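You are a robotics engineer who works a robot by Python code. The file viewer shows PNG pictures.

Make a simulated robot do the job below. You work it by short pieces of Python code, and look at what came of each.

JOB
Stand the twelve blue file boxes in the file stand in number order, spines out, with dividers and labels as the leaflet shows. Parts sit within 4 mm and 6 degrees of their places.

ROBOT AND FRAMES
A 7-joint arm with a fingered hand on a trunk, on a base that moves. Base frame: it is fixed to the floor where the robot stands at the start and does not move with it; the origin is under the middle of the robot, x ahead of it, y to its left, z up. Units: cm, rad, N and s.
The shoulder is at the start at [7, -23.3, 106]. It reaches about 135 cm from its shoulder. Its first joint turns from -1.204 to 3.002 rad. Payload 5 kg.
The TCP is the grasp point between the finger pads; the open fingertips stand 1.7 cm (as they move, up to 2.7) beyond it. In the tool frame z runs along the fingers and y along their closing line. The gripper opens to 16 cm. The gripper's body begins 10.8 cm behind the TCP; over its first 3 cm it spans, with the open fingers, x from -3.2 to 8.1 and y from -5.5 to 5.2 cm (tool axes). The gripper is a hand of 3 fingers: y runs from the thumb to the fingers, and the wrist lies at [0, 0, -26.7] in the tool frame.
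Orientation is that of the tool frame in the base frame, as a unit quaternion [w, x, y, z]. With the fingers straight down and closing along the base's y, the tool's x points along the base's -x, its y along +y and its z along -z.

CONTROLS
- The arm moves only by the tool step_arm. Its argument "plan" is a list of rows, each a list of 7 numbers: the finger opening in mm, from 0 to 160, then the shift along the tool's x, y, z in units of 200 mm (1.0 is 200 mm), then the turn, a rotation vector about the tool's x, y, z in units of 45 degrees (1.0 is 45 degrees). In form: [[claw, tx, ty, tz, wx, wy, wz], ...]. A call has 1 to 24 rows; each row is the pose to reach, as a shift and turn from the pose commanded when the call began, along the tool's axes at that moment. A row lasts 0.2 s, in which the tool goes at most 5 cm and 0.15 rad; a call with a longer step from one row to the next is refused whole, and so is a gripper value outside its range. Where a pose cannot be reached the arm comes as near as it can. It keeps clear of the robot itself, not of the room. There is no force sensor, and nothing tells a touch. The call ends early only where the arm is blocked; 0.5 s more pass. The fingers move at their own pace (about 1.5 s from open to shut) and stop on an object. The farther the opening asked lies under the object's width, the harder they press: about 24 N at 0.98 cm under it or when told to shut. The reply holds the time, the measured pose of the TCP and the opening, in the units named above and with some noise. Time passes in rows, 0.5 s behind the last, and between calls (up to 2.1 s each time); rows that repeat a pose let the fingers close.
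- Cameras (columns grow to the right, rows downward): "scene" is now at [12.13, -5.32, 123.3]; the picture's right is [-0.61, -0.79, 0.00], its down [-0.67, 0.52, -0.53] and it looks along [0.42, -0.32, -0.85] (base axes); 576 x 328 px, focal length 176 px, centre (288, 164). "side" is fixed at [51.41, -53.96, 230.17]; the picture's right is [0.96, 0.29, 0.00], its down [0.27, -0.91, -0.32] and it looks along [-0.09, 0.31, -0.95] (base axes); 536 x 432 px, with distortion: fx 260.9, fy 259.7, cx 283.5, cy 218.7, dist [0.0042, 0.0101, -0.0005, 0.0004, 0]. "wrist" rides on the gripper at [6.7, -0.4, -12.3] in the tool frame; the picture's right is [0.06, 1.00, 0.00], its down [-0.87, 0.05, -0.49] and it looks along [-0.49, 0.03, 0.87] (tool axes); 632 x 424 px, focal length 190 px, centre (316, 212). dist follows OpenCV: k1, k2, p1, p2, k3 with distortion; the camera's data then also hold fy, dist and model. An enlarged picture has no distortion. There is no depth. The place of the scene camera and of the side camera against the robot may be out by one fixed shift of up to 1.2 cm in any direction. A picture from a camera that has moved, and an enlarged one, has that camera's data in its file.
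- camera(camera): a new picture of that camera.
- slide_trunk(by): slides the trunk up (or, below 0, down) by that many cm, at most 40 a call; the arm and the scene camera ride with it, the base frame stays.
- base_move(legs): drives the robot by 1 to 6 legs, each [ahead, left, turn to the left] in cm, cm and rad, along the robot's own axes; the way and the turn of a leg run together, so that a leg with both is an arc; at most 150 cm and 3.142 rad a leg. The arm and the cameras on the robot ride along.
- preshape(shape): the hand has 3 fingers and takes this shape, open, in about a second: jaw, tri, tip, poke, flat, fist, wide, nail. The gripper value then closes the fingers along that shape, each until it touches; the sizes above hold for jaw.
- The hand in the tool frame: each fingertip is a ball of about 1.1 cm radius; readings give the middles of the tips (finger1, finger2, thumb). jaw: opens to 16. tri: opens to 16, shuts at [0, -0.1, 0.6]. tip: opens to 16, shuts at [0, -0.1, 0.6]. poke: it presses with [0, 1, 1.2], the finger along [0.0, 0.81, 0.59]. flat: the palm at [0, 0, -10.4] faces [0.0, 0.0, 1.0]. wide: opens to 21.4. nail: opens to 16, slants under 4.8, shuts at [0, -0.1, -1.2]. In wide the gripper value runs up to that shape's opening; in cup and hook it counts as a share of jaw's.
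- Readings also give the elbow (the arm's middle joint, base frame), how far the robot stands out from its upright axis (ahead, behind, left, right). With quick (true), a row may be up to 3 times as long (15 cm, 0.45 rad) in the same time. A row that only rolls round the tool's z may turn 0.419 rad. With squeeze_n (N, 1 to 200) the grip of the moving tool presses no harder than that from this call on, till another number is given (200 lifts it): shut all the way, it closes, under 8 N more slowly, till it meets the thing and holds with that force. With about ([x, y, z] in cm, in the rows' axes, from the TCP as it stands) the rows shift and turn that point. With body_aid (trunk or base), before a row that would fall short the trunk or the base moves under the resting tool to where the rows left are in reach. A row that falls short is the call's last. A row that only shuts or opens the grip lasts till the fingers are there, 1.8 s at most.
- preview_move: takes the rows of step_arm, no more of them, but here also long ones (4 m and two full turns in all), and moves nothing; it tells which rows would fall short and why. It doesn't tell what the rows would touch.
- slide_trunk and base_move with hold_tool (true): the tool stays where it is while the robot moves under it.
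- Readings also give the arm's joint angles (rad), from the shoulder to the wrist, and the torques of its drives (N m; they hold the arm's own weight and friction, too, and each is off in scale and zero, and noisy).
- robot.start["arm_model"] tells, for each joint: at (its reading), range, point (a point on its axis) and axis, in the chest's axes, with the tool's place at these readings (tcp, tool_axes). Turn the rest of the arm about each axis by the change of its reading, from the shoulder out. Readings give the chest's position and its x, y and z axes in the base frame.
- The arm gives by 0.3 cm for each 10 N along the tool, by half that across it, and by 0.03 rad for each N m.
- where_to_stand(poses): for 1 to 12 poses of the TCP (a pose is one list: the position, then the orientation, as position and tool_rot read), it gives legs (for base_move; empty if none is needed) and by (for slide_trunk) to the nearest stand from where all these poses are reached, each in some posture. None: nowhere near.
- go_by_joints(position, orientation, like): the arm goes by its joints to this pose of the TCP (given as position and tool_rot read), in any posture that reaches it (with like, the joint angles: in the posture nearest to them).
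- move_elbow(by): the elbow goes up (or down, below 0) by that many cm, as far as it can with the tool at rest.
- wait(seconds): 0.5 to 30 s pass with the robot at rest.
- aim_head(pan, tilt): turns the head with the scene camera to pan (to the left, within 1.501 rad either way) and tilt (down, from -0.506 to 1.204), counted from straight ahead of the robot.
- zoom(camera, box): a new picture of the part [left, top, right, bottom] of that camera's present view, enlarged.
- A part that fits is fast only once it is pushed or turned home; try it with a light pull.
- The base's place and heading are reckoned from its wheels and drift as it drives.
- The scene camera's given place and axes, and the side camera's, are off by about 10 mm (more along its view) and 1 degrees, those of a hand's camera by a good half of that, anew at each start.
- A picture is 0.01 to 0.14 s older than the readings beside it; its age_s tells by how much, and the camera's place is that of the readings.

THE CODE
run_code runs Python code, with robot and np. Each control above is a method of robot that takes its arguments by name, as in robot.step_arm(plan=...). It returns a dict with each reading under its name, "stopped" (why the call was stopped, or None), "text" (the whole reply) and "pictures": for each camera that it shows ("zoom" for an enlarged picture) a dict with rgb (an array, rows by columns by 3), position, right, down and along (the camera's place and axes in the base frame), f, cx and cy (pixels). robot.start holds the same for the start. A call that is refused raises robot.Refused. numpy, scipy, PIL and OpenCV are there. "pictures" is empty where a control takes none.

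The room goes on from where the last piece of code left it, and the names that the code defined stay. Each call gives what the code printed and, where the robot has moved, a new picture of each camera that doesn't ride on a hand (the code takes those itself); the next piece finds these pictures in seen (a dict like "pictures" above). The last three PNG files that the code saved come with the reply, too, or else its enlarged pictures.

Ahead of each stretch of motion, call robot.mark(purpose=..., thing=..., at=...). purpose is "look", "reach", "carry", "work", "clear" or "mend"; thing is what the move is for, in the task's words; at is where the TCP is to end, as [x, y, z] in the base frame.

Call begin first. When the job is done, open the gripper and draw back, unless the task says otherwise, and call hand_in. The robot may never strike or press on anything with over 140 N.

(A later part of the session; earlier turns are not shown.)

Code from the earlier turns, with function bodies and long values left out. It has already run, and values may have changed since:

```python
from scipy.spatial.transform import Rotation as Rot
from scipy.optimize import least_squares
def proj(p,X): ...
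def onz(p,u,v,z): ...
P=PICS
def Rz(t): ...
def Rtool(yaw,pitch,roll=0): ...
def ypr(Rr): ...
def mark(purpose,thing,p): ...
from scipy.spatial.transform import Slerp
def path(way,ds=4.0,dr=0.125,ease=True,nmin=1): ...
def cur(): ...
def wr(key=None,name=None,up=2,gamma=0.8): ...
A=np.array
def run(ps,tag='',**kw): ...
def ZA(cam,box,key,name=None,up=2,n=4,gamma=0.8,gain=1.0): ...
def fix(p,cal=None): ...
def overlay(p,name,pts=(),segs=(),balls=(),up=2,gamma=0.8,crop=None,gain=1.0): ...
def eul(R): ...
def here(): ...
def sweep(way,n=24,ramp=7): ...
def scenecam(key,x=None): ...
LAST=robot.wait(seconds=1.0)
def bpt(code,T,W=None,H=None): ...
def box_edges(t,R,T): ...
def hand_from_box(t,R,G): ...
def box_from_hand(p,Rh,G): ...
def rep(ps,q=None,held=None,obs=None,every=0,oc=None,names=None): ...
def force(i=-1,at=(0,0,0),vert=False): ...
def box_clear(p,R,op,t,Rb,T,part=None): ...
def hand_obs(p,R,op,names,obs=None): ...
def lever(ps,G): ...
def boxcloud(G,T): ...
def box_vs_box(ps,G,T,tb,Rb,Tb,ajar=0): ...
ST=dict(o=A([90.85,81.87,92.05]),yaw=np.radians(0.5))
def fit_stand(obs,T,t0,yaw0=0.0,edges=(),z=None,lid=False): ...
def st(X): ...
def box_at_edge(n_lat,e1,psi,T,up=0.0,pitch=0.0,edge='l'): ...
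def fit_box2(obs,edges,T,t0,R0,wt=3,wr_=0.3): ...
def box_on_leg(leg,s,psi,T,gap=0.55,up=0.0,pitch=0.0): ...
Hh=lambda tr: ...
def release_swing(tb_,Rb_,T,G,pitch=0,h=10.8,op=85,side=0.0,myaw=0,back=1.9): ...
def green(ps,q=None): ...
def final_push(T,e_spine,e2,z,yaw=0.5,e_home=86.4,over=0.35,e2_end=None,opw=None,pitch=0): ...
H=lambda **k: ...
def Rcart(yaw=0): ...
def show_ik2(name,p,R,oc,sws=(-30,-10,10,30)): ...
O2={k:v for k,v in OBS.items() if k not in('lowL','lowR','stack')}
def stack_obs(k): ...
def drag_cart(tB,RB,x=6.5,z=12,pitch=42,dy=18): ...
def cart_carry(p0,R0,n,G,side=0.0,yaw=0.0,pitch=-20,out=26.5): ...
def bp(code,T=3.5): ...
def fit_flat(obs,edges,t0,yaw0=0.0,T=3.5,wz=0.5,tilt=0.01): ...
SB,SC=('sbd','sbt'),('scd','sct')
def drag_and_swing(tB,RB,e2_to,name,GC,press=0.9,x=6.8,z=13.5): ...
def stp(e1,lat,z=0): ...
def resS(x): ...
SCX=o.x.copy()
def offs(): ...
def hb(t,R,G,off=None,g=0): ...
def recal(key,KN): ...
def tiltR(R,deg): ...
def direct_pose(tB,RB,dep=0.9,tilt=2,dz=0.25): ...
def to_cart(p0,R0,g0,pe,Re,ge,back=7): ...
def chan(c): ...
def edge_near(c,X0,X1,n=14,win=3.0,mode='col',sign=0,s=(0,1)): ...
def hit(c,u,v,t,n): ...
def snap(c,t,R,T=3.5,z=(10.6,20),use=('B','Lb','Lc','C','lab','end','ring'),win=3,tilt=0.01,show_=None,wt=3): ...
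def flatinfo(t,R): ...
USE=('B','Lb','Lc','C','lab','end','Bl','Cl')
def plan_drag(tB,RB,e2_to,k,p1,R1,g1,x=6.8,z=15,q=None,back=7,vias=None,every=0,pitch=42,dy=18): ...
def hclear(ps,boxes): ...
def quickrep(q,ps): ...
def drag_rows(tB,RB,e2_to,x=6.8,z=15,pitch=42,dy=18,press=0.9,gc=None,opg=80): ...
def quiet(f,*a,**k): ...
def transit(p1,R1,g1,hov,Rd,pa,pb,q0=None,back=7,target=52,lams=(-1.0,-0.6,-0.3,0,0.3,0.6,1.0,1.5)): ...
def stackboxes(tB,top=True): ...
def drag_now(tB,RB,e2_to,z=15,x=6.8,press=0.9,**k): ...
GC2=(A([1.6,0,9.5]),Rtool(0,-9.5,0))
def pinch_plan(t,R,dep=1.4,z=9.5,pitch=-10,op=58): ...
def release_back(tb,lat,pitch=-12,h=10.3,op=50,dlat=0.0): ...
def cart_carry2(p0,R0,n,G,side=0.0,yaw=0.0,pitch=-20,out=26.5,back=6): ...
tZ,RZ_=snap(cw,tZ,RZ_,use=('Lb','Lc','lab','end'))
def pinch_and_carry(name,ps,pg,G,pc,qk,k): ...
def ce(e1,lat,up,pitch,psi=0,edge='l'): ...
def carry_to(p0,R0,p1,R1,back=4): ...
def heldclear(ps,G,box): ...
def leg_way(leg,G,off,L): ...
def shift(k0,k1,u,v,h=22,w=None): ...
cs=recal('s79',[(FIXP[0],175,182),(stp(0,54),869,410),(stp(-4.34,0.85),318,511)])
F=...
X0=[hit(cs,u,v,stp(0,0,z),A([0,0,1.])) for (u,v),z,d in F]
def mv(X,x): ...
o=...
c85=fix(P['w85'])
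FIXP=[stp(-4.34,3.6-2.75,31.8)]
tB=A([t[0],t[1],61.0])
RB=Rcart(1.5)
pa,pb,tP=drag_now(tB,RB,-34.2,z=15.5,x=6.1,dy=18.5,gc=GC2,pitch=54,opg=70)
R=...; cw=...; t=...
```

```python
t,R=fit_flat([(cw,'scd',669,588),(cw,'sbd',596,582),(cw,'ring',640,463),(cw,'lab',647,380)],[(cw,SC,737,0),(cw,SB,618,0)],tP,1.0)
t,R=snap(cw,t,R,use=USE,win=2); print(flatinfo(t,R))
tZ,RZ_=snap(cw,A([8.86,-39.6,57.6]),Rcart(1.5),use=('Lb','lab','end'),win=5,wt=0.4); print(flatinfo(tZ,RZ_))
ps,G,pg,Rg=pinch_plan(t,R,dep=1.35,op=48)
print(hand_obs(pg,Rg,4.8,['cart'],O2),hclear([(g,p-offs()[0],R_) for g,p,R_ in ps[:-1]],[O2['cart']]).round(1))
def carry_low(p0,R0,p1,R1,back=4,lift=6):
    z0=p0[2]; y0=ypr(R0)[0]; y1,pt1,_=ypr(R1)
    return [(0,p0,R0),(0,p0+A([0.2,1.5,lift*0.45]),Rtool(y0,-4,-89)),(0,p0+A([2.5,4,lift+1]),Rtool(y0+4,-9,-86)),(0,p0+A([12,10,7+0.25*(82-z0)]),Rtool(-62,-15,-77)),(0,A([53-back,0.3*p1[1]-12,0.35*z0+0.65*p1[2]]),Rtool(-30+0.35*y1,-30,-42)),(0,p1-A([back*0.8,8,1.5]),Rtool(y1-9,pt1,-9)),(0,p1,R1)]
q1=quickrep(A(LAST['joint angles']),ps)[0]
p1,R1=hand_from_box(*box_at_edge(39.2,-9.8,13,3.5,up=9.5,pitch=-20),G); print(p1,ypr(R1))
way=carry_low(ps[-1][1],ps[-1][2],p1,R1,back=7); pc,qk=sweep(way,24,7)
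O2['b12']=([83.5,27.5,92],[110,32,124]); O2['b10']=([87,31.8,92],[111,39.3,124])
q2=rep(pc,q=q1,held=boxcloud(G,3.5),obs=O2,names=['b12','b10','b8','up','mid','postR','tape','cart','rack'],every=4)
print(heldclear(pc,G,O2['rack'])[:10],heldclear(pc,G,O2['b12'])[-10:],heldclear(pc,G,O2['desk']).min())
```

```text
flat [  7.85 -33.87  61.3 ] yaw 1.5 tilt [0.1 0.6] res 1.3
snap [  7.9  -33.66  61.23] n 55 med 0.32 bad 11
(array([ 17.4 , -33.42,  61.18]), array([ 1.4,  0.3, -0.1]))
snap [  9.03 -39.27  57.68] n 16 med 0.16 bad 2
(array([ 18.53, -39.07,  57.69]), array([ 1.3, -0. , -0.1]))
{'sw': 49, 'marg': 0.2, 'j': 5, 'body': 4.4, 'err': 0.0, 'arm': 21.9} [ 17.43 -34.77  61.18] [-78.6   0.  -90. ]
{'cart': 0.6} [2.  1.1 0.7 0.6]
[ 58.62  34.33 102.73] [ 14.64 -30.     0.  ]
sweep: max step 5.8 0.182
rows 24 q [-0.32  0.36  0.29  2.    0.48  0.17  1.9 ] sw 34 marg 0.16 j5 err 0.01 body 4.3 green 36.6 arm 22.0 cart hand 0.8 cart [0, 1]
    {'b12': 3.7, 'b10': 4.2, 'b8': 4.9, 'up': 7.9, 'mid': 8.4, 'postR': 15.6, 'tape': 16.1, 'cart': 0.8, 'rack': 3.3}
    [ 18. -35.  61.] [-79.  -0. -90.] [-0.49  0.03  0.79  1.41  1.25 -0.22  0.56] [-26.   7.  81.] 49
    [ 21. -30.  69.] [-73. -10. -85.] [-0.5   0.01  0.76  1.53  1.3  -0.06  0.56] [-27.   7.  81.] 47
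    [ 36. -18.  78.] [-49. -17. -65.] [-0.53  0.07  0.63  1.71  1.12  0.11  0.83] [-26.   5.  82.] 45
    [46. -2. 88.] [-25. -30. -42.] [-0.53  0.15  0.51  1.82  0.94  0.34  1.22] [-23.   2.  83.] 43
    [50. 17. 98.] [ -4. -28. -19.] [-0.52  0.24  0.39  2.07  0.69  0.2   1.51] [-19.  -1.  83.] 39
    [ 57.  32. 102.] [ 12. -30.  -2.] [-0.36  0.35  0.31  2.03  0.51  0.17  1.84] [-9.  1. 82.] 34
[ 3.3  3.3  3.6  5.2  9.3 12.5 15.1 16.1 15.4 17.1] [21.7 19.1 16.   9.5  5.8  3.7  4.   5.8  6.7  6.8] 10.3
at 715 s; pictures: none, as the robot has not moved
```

```python
G,tb,Rb=pinch_and_carry('next file box',ps,pg,G,pc,qk,88)
```

```text
pinch t 717.4 stop None room [ 17.61 -34.87  61.01] ypr [-78.73   0.   -89.92] open 3.28 q [-0.48  0.01  0.81  1.43  1.24 -0.21  0.55] el [-27.   8.  81.] zc 132.01
   model [-0.49  0.03  0.79  1.41  1.25 -0.23  0.56]
snap [  7.86 -33.69  61.28] n 55 med 0.36 bad 0
[1.41 0.23 9.72] [-0.06 -9.88  0.34]
carry t 723.1 stop None room [ 58.52  34.43 102.68] ypr [ 14.41 -29.85  -0.39] open 3.22 q [-0.32  0.31  0.34  2.03  0.41  0.17  1.86] el [-8.  4. 80.] zc 131.99
   model [-0.32  0.35  0.31  2.    0.45  0.17  1.89]
[ 58.62  34.33 102.73] [ 14.64 -30.     0.  ]
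snap [59.89 34.25 92.99] n 52 med 0.39 bad 14
[1.35 0.24 9.69] [ -0.67 -14.31   1.24]
at 723 s; pictures: scene, side, w88.png, w89.png, s89.png
```

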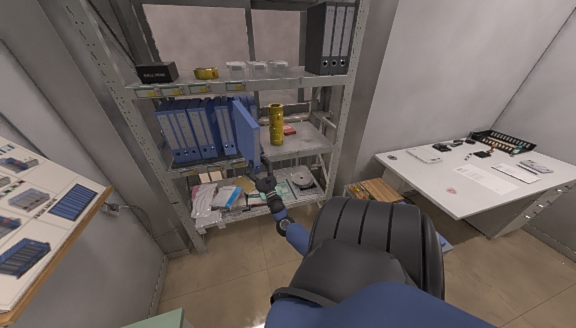

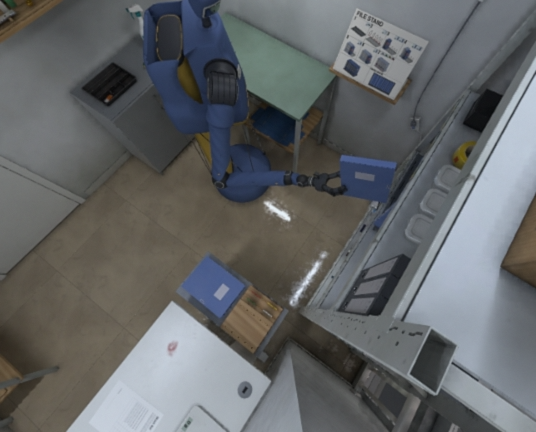

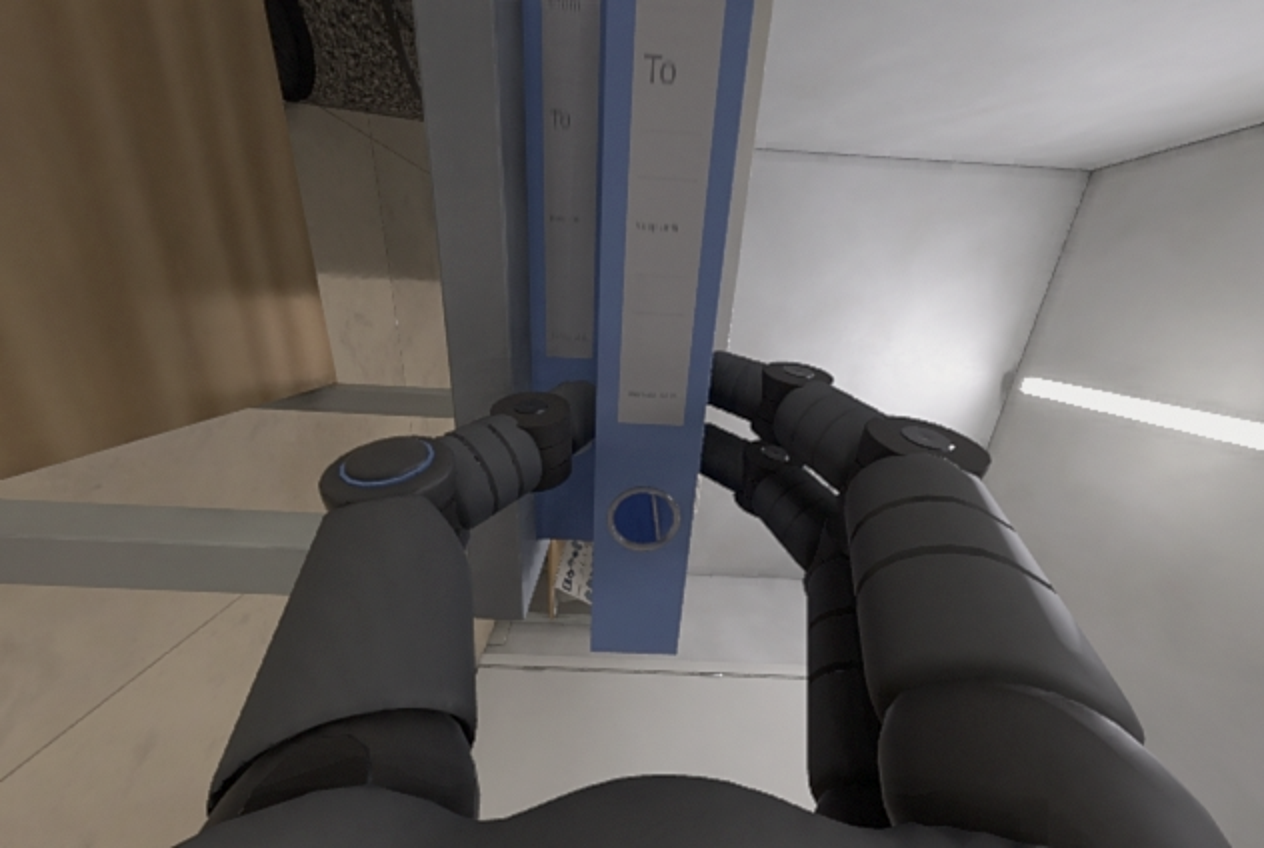

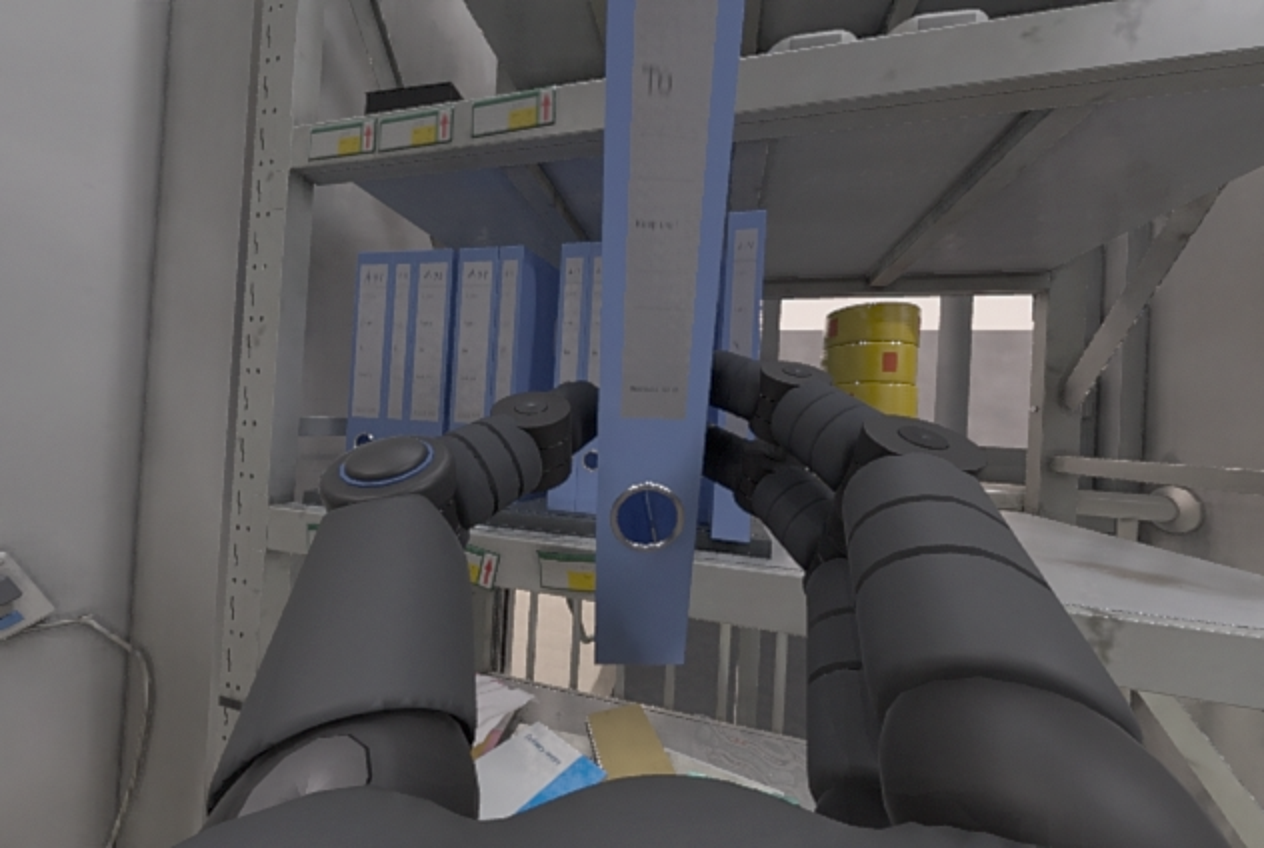

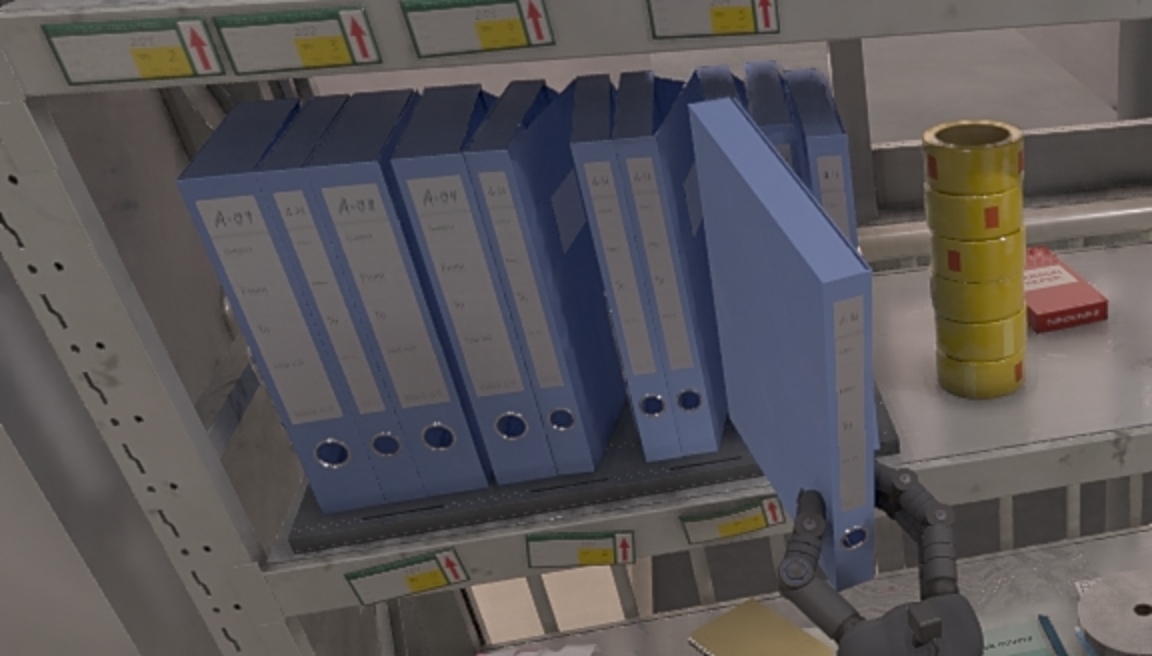

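```python
ZA('scene',[238,127,258,140],'zz','zz.png',up=2)
cw=fix(P['w89']); ph,Rh=cur()
cs=recal('s89',[(FIXP[0],178,181),(stp(-4.34,0.85),321,512),(stp(-4.35,37.3),716,452),(stp(-4.35,25.35),594,471)])
tb,Rb=fit_box2([(cw,'scd',684,664),(cw,'sbd',594,663),(cs,'obd',730,418),(cs,'obt',688,104),(cs,'oct',731,98),(cs,'sbt',822,282),(cs,'sct',872,270),(cs,'scd',875,579)],[(cw,SC,744,0),(cw,SB,607,0),(cw,SB,600,330),(cw,SC,716,310)],3.5,tb,Rb,wt=0.3,wr_=0.1)
print((ph-tb)@Rb, ypr(Rb.T@Rh), st(tb+Rb@bpt('obt',3.5)),st(tb+Rb@bpt('obd',3.5)))
for nm,T_,ob,t0 in (('01',5.5,[('sbt',358,254)],stp(-4.34,3.6)),('04',5.5,[('sbt',459,249)],stp(-4.34,19.1)),('05',3.5,[('sbt',498,247),('sct',524,246)],stp(-4.34,23.6)),('07',3.5,[('sbt',561,243),('sbd',547,509)],stp(-4.34,32.05)),('12',3.5,[('sbt',728,212),('sct',766,210),('sbd',711,539),('scd',750,543)],stp(-8.2,51.8))):
    print(nm,st(quiet(fit_stand,[(cw,)+o_ for o_ in ob],T_,t0,1.6)[0]))
```

```text
recal 1.0
fit [59.06 34.13 93.54] st [-32.88 -46.64   1.49] [ 16.25 -13.95  -1.74] res 2.4
[1.78 0.16 8.98] [ -2.15 -15.85   0.96] [-18.43 -40.06  38.07] [-10.77 -39.07   7.22]
01 [-4.12 -3.14  0.  ]
04 [ -4.47 -18.94   0.  ]
05 [ -4.61 -23.51   0.  ]
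07 [ -4.84 -32.12   0.  ]
12 [ -9.59 -51.24   0.  ]
at 723 s; pictures: zz.png
```

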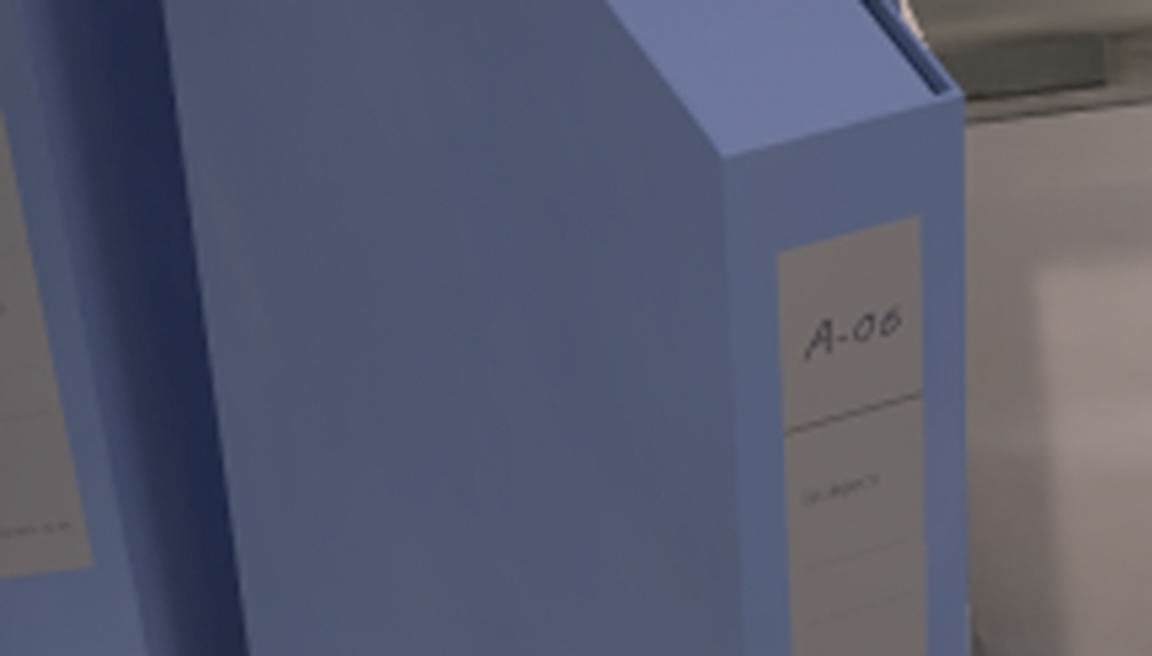

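```python
G=(A([1.55,0.2,9.25]),Rtool(-1.4,-16.0,1.0)); off=offs(); print(off[0],eul(off[1]))
W=[here(),ce(-10.3,33,7.0,-14,13.5),ce(-8.2,27.4,6.0,-13,13),ce(-4.8,26.1,4.7,-12,13),ce(-2.0,25.8,3.8,-11,13.5)]
ps=path(W,ds=2.2,dr=0.05)
T5=(stp(-4.35,23.58),Rz(ST['yaw']-np.radians(5))); T7=(stp(-4.4,32.07),Rz(ST['yaw'])); T8=(stp(-4.35,35.56),Rz(ST['yaw']-np.radians(4)))
rep(ps,held=boxcloud(G,3.5),obs=O2,names=['up','mid','tray','b12'])
psm=[(g,p-off[0],off[1].T@R) for g,p,R in ps]
for T_ in (T5,T7,T8): print(box_vs_box(psm,G,3.5,*T_,3.5).round(2))
```

```text
[ 0.1  -0.09  0.05] [ 0.42 -0.06  0.36]
rows 11 q [-0.03  0.28  0.19  1.81  0.41  0.13  1.77] sw 19 marg 0.50 j4 err 0.00 body 8.9 green 27.2 arm 27.2 green hand 0.0 b8 [10, 38]
    {'up': 4.7, 'mid': 3.7, 'tray': 2.7, 'b12': 7.9}
[14.27 12.43 10.65  8.99  7.32  5.6   3.81  1.93  0.67  0.36  0.26]
[7.49 6.46 5.95 5.35 4.59 3.86 2.68 1.09 0.71 0.53 0.41]
[6.01 5.61 5.05 5.05 4.76 4.42 4.35 4.2  4.1  3.92 3.77]
at 723 s; pictures: none, as the robot has not moved
```

```python
W=[here(),ce(-10.3,33,7.0,-14,13.5),ce(-8.6,27.9,6.0,-13,13),ce(-6.6,26.5,5.3,-12.5,13)]
ps=path(W,ds=2.6,dr=0.05)
mark('carry','file box 06',ps[-1][1])
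run(ps,'pre06')
wr('w90'); wr('w90','w90.png'); ZA('scene',[145,85,285,185],'s90','s90.png'); ZA('scene',[200,128,240,150],'z90','z90.png')
```

```text
pre06 t 725.0 stop None room [ 62.03  47.7  101.53] ypr [ 13.41 -28.72   1.26] open 3.21 q [-0.1   0.25  0.18  1.92  0.45  0.14  1.72] el [-3. 15. 77.] zc 131.87
   model [-0.1   0.25  0.18  1.9   0.44  0.14  1.73]
at 725 s; pictures: scene, side, w90.png, s90.png, z90.png
```

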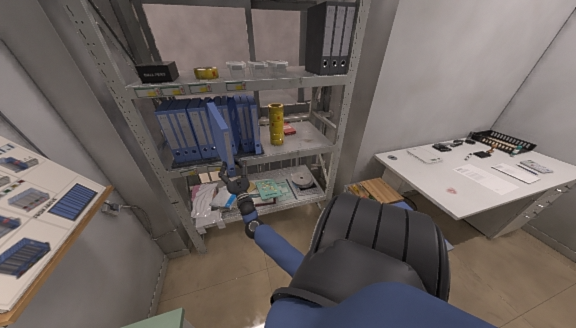

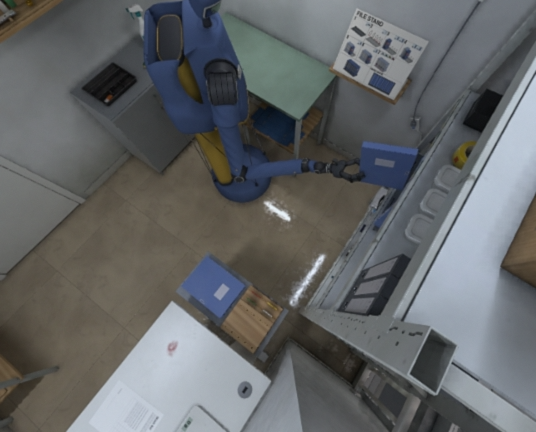

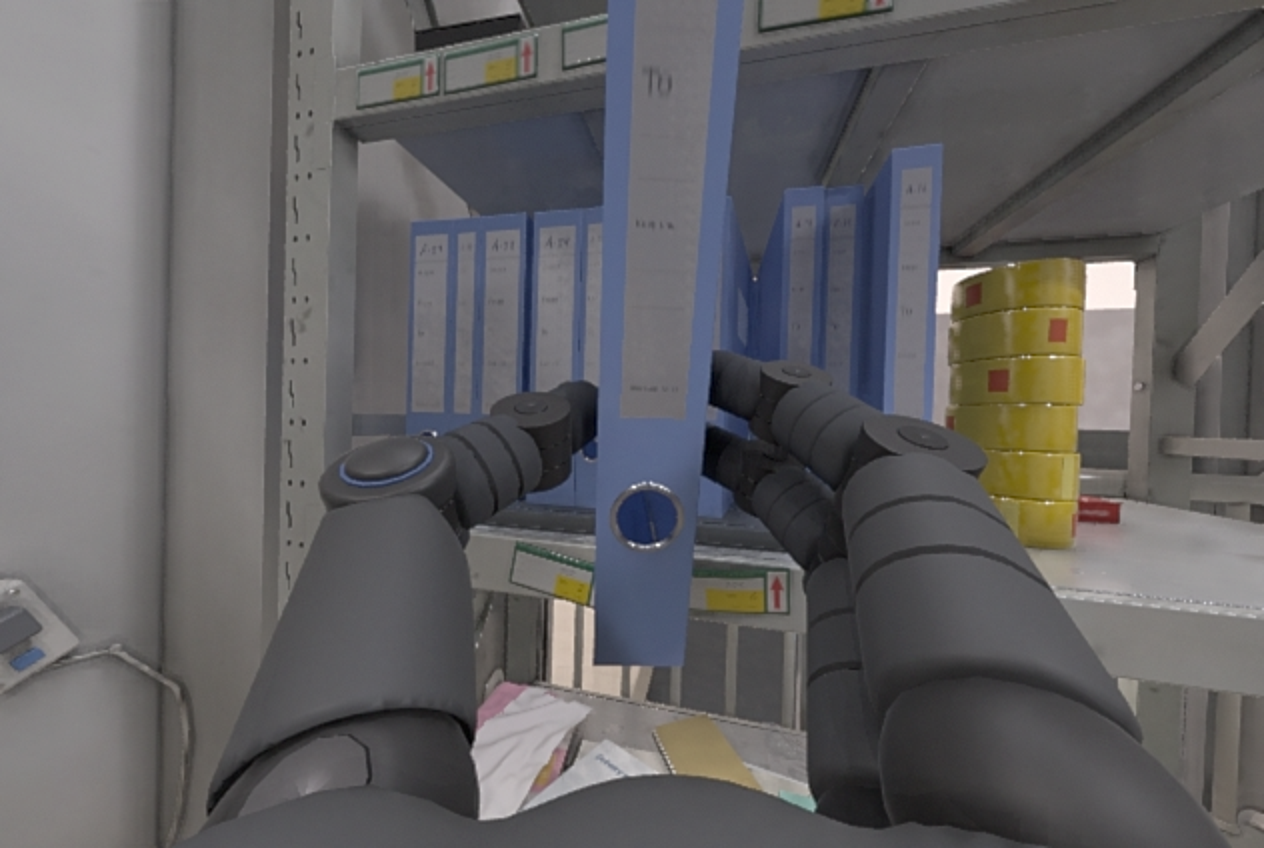

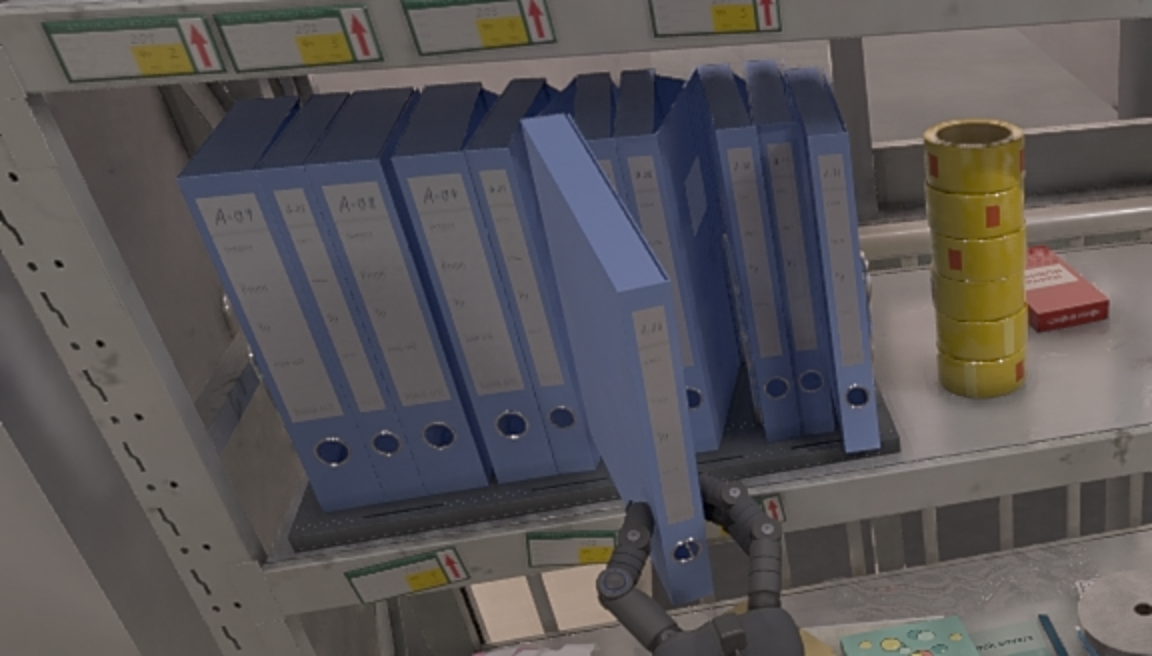

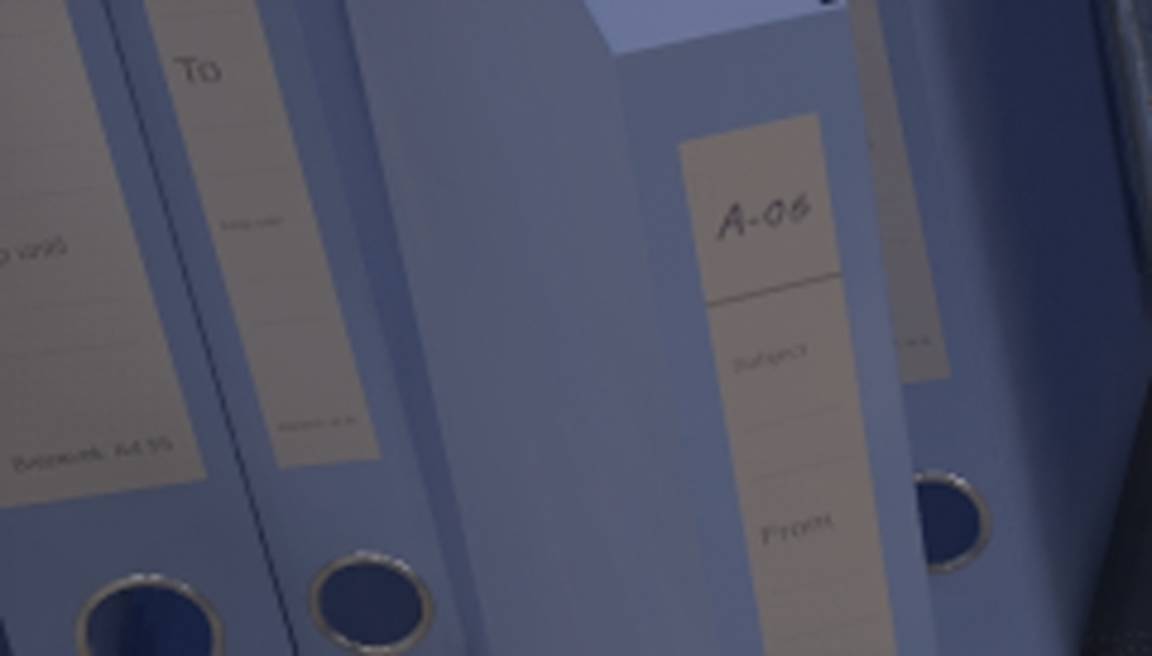

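```python
cw=fix(P['w90']); ph,Rh=cur(); tb,Rb=box_from_hand(ph,Rh,G)
def recal_x(key,KN):
    def resS(x):
        c=scenecam(key,x); return np.r_[np.concatenate([proj(c,X)[0]*2-A([u,v]) for X,u,v in KN]),(x[:3]-SCX[:3])/0.1,(x[3:]-SCX[3:])/0.005]
    return least_squares(resS,SCX).x
xs=recal_x('s90',[(FIXP[0],179,179),(stp(-4.34,0.85),322,510),(stp(-4.35,37.3),717,450),(stp(-4.35,25.35),595,470)]); cz=scenecam('z90',xs); cs=scenecam('s90',xs)
ex=Rz(ST['yaw'])[:,0]
print('05 edge',[st(hit(cz,u,v,stp(-4.45,0),ex)) for u,v in ((375,330),(470,650))],'label edge',[st(hit(cz,u,v,stp(-4.4,0),ex)) for u,v in ((381,458),(259,0))])
Xf=tb+Rb@bpt('obd',3.5)
print('held edge',[st(hit(cz,u,v,Xf,Rb[:,0])) for u,v in ((346,0),(422,330),(490,655))],'model',st(Xf),st(tb+Rb@A([24,1.75,15])))
print('top',st(hit(cs,521,119,Xf,Rb[:,0])),st(tb+Rb@bpt('obt',3.5)))
overlay(cz,'o90.png',segs=box_edges(tb,Rb,3.5)+[(stp(-4.45,25.35,0),stp(-4.45,25.35,30))])
```

```text
05 edge [array([ -4.45, -25.17,  12.77]), array([ -4.45, -25.39,   4.88])] label edge [array([ -4.4 , -24.62,   9.77]), array([ -4.4 , -24.62,  20.3 ])]
held edge [array([-10.33, -26.94,  22.4 ]), array([ -8.59, -26.57,  14.54]), array([ -6.71, -26.04,   5.89])] model [ -6.57 -26.16   5.4 ] [ -9.79 -26.9   20.03]
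top [-13.44 -27.7   36.58] [-13.39 -27.73  36.42]
at 725 s; pictures: o90.png
```

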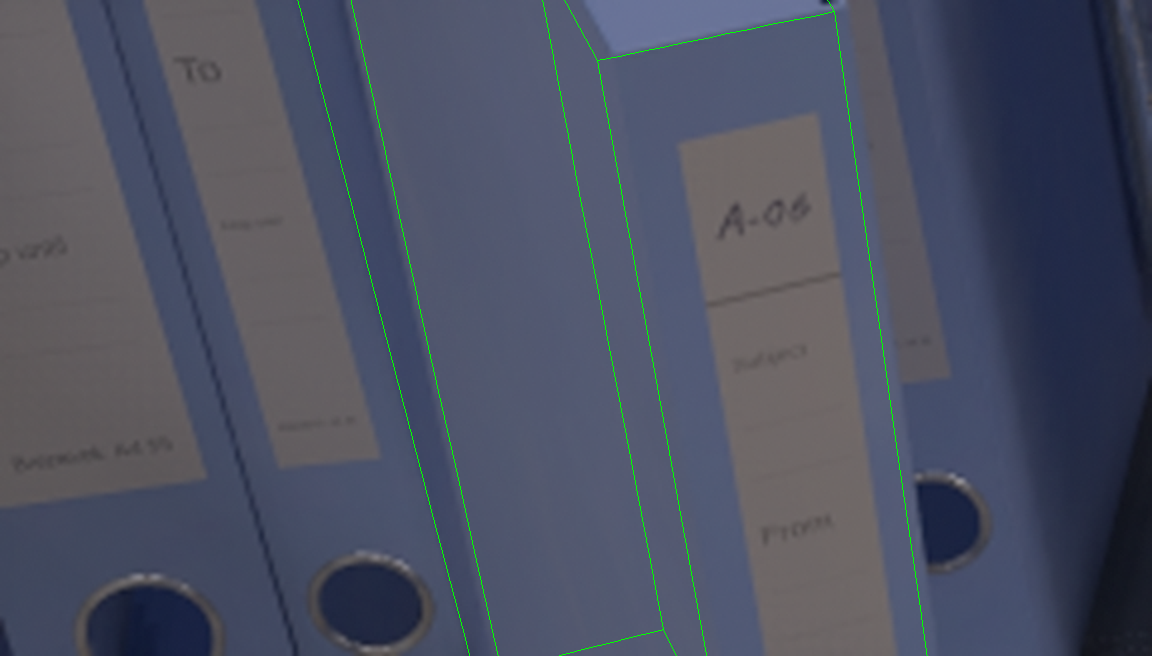

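```python
off=offs(); print(off[0],eul(off[1]))
W=[here(),ce(-4.6,26.15,4.6,-12,13.3),ce(-2.0,25.8,3.8,-11,14.5)]+leg_way(30,G,off,[(0.2,15,0.75,3.4,-10.3),(1.5,13,0.6,3.2,-10)])
ps=path(W,ds=1.0,dr=0.04)
for g,p,R in ps:
    t,Rb_=box_from_hand(p-off[0],off[1].T@R,G); print(st(t),st(t+Rb_@bpt('obd',3.5)),st(t+Rb_@bpt('ocd',3.5)),eul(Rb_).round(1))
mark('carry','file box 06',ps[-1][1])
run(ps,'leg06')
print(force(-1)); wr('w91'); wr('w91')
cw=fix(P['w91']); ph,Rh=cur()
tb,Rb=snap(cw,*box_from_hand(ph,Rh,G),use=('Lb','Lc','lab','end','Cl','Bl'),win=5,tilt=0.03); print((ph-tb)@Rb, ypr(Rb.T@Rh),st(tb),eul(Rb))
ZA('scene',[145,85,285,185],'s91','s91.png')
for nm,(u,v,h,w) in dict(shelfL=(405,575,25,55),cornerL=(296,539,14,14),cornerR=(893,447,10,12),ring1=(332,451,18,18),ring4=(512,424,18,18),ring5=(562,417,13,13),ring10=(776,387,13,13)).items(): print(nm,shift('s90','s91',u,v,h,w))
```

```text
[ 0.06 -0.33  0.04] [0.17 0.17 0.38]
[-28.55 -33.24  -0.01] [ -6.15 -26.15   5.21] [ -5.35 -29.56   5.21] [ 14.9 -12.6  -0.1]
[-27.73 -33.24  -0.24] [ -5.3  -26.14   4.86] [ -4.5  -29.55   4.86] [ 14.9 -12.3  -0. ]
[-26.9  -33.26  -0.42] [ -4.46 -26.13   4.55] [ -3.65 -29.53   4.55] [ 15.  -11.9  -0. ]
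[-26.06 -33.3   -0.56] [ -3.64 -26.01   4.28] [ -2.81 -29.41   4.28] [ 15.4 -11.6  -0. ]
[-25.22 -33.34  -0.68] [ -2.82 -25.9    4.03] [ -1.97 -29.3    4.03] [ 15.8 -11.3  -0. ]
[-24.37 -33.39  -0.78] [ -2.  -25.8   3.8] [ -1.13 -29.19   3.8 ] [ 16.1 -11.   -0. ]
[-23.57 -33.59  -0.86] [ -1.21 -25.85   3.51] [ -0.32 -29.23   3.51] [ 16.5 -10.5  -0. ]
[-22.77 -33.48  -0.93] [ -0.3  -25.99   3.32] [  0.56 -29.38   3.32] [ 15.9 -10.2   0. ]
[-22.29 -32.98  -0.96] [  0.3  -25.81   3.23] [  1.11 -29.22   3.23] [ 15.  -10.1   0. ]
[-22.1  -32.69  -0.97] [  0.54 -25.67   3.2 ] [  1.33 -29.08   3.2 ] [ 14.6 -10.    0. ]
leg06 t 727.4 stop None room [ 69.34  48.32 100.54] ypr [ 12.72 -25.86   1.63] open 3.18 q [0.   0.29 0.19 1.79 0.42 0.09 1.76] el [ 3. 17. 79.] zc 131.9
   model [0.   0.29 0.2  1.78 0.41 0.1  1.77]
(array([-3.5, -1.9, -1.4]), array([2.3, 0.9, 1. ]), array([ 3.4, -0.9, -0.1, -0.5, -0.4,  0. ,  0.1]))
snap [69.48 48.04 91.04] n 35 med 0.31 bad 3
[1.35 0.34 9.4 ] [  0.81 -17.19   1.51] [-22.06 -33.03  -1.01] [11.93 -8.67  0.23]
shelfL (array([0. , 0.4]), 0.97)
cornerL (array([0.2, 0.3]), 0.94)
cornerR (array([-0. ,  0.4]), 0.99)
ring1 (array([-0.2,  0.1]), 0.93)
ring4 (array([-0.6,  0.5]), 0.83)
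ring5 (array([-1.4,  0.4]), 0.9)
ring10 (array([-0.1,  0.1]), 0.89)
at 727 s; pictures: scene, side, s91.png
```

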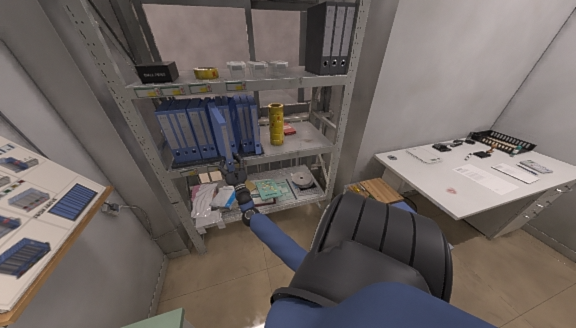

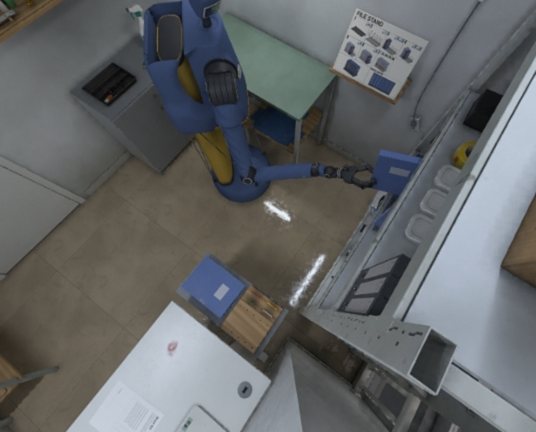

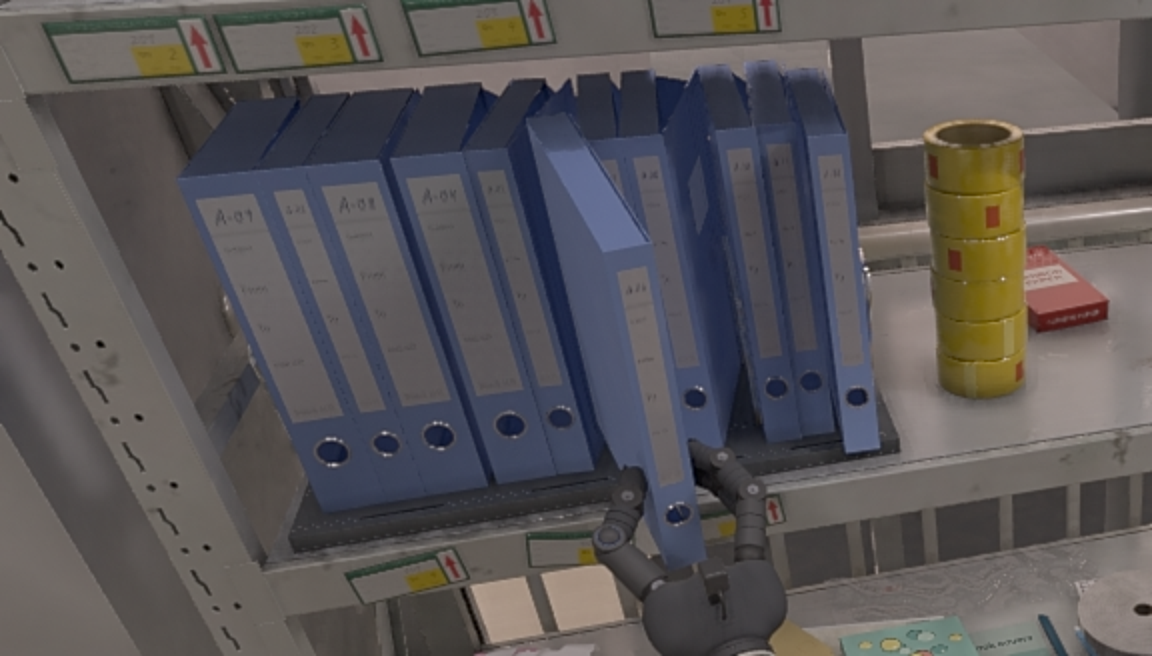

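```python
G=(A([1.5,0.25,9.2]),Rtool(-1.0,-16.5,1.1))
W=[here()]+leg_way(30,G,off,[(2.3,8.5,0.55,3.1,-9.3),(3.7,4,0.5,2.8,-8),(6.5,1.8,0.45,2.1,-5.5),(10,1.4,0.38,1.3,-3.2),(13.5,1.5,0.33,0.55,-1.3),(15.8,1.6,0.3,0,0)])
ps=path(W,ds=1.5,dr=0.045)
rep(ps,held=boxcloud(G,3.5),obs=O2,names=['up','mid','tray'])
print([box_clear(ps[-1][1]-off[0],ps[-1][2],op,*T_,3.5) for op in (3.1,4.8) for T_ in (T5,T7)])
mark('carry','file box 06',ps[-1][1])
run(ps,'in06')
print(force(-1)); wr('w92'); wr('w92','w92.png')
cw=fix(P['w92']); ph,Rh=cur()
tb,Rb=snap(cw,*box_from_hand(ph,Rh,G),use=('Lb','Lc','lab','end'),win=5,tilt=0.03); print((ph-tb)@Rb, ypr(Rb.T@Rh),st(tb),eul(Rb))
ZA('scene',[145,85,285,185],'s92','s92.png')
def standshift(k0,k1):
    for nm,(u,v,h,w) in dict(shelfL=(405,575,25,55),shelfR=(950,470,14,40),cornerL=(296,539,14,14),cornerR=(893,447,10,12),ring1=(332,451,18,18),ring4=(512,424,18,18),ring10=(776,387,13,13)).items(): print(nm,shift(k0,k1,u,v,h,w),end='; ')
standshift('s90','s92')
```

```text
rows 14 q [ 0.34  0.26  0.18  1.48  0.49 -0.05  1.62] sw 9 marg 0.60 j2 err 0.00 body 7.9 green 23.9 arm 16.0 mid hand -0.6 b8 [13, 0]
    {'up': 6.5, 'mid': 1.8, 'tray': 0.0}
[0.69, 0.21, 0.78, 0.2]
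in06 t 730.5 stop None room [ 84.57  53.47 101.4 ] ypr [  1.72 -16.93   1.69] open 3.18 q [ 0.34  0.24  0.19  1.49  0.49 -0.04  1.6 ] el [14. 31. 82.] zc 131.98
   model [ 0.34  0.26  0.18  1.48  0.49 -0.05  1.62]
(array([-4.9,  2.4,  1.1]), array([2.5, 0.8, 0.8]), array([-1. ,  2.5,  3.7, -1.8,  0.8, -0.7, -0.1]))
snap [83.05 53.46 92.42] n 24 med 0.2 bad 3
[1.48 0.18 8.99] [ -0.48 -17.18   0.05] [ -8.34 -28.     0.37] [2.68 0.23 1.57]
shelfL (array([ 1.3, -0.3]), 0.97); shelfR (array([3., 0.]), 0.97); cornerL (array([ 0.6, -0.8]), 0.88); cornerR (array([1.7, 0.1]), 0.99); ring1 (array([ 1.7, -0.8]), 0.87); ring4 (array([ 0.4, -0.1]), 0.85); ring10 (array([ 1.7, -0.2]), 0.83);
at 731 s; pictures: scene, side, w92.png, s92.png
```

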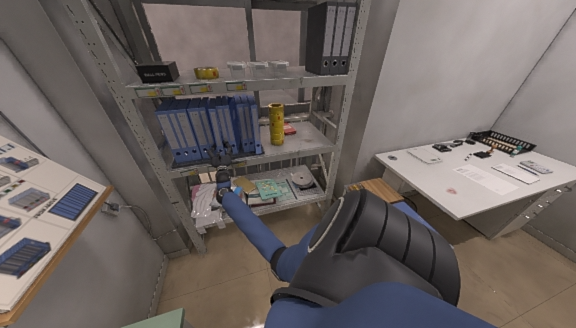

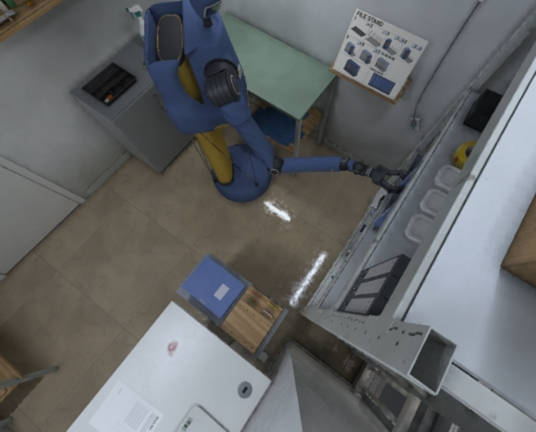

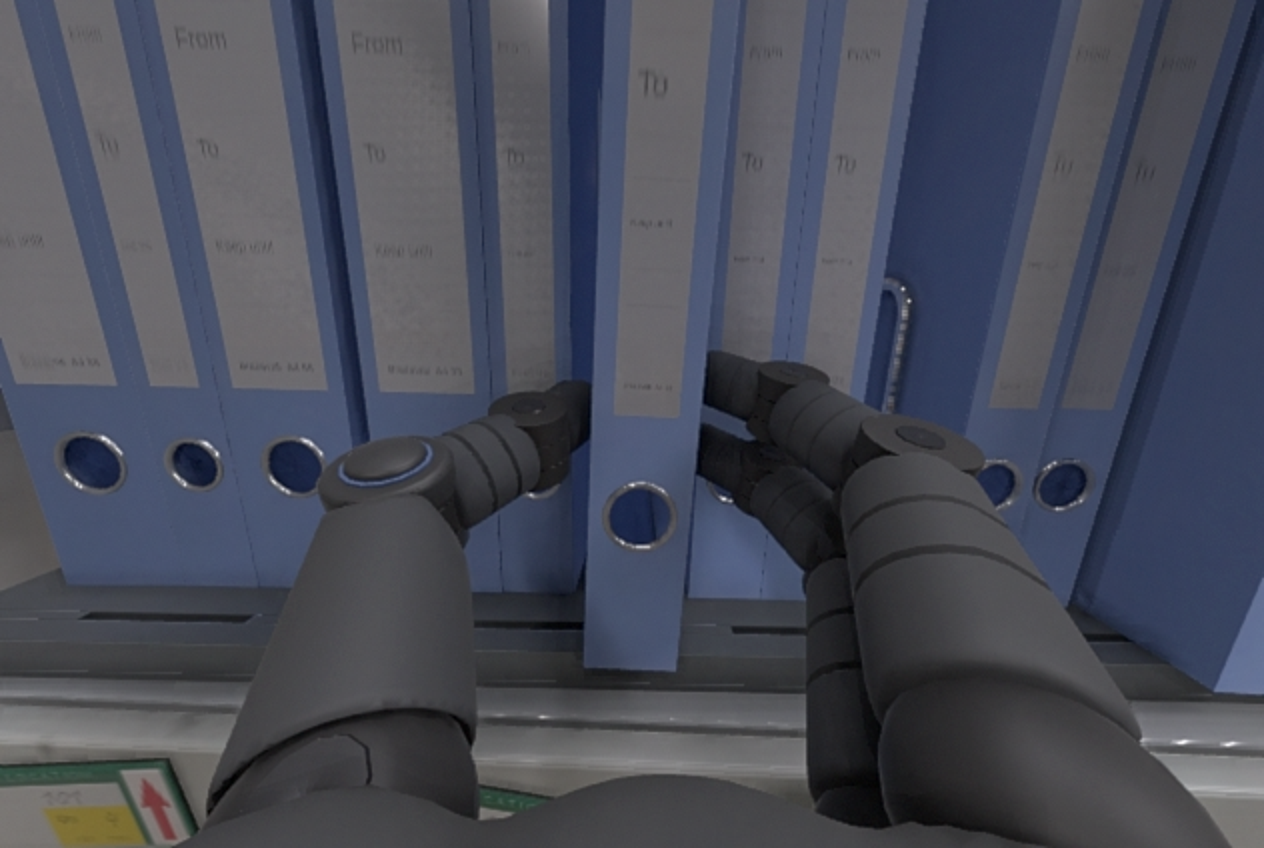

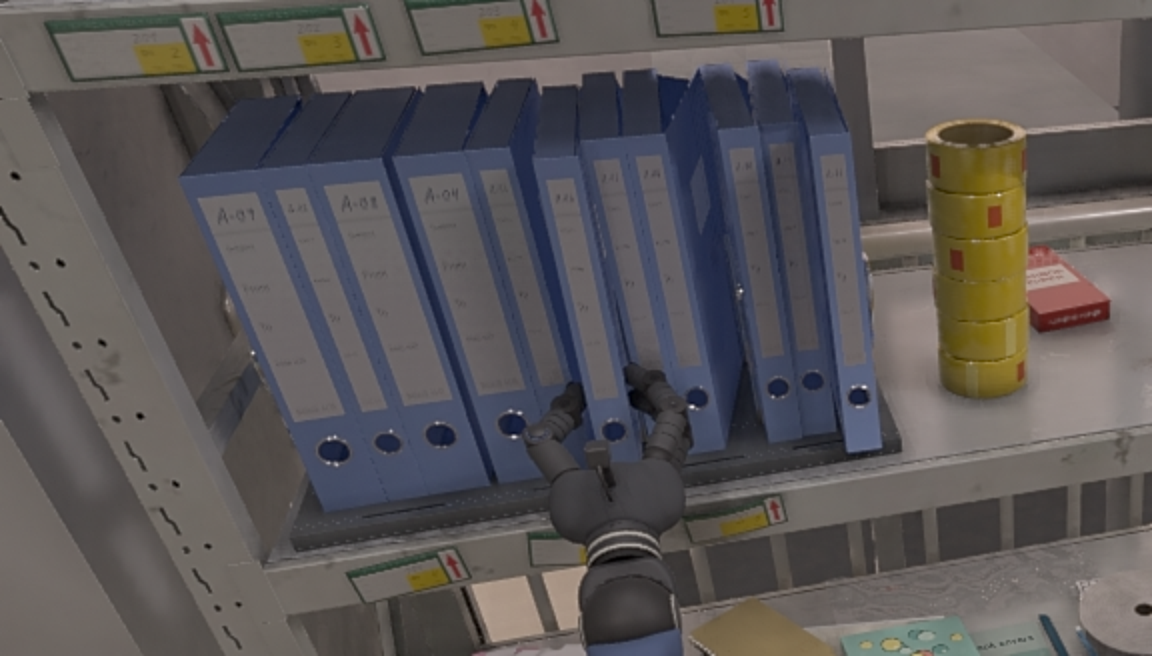

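```python
g0,p0,R0=here(); o=offs(); print(o[0],eul(o[1])); SY=np.degrees(ST['yaw'])
Rp=Rtool(SY-1.3,0,0); pb=stp(-10.9,23.6,10.2)+o[0]; Sl=Slerp([0,1],Rot.from_matrix([R0,Rp]))
ps=[(46,p0,R0)]+path([(46,p0,R0),(46,p0+A([-2.3,0.0,0.4]),Sl(0.3).as_matrix()),(50,p0+A([-4.4,0.5,0.8]),Sl(0.6).as_matrix()),(62,pb,Rp)],ds=1.7,dr=0.09)
print([box_clear(p-o[0],R,g/10,tb,Rb,3.5) for g,p,R in ps]); rep(ps,obs=O2,names=['mid','tray'])
mark('clear','file box 06',pb)
run(ps,'rel06')
wr('w93'); wr('w93','w93.png'); ZA('scene',[145,85,285,185],'s93','s93.png'); print(LAST['fingertips'])
```

```text
[ 0.12 -0.17 -0.11] [ 0.52  0.58 -0.2 ]
[0.36, 0.32, 0.27, 0.8, 1.23, 1.12, 1.04, 0.98]
rows 8 q [ 0.38  0.16  0.16  1.65  0.61 -0.45  1.37] sw 2 marg 0.56 j2 err 0.01 body 7.1 green 20.4 arm 16.0 mid hand -0.6 b8 [0, 0]
    {'mid': 5.7, 'tray': 6.4}
rel06 t 733.4 stop None room [ 80.55  57.72 102.1 ] ypr [ 0.18 -0.09 -0.07] open 6.19 q [ 0.38  0.16  0.16  1.66  0.62 -0.45  1.36] el [12. 36. 82.] zc 131.99
   model [ 0.38  0.16  0.16  1.65  0.61 -0.45  1.37]
[[1.5, 4.19, 0.57], [-1.43, 4.03, 0.64], [-0.06, -4.31, 0.38]]
at 733 s; pictures: scene, side, w93.png, s93.png
```

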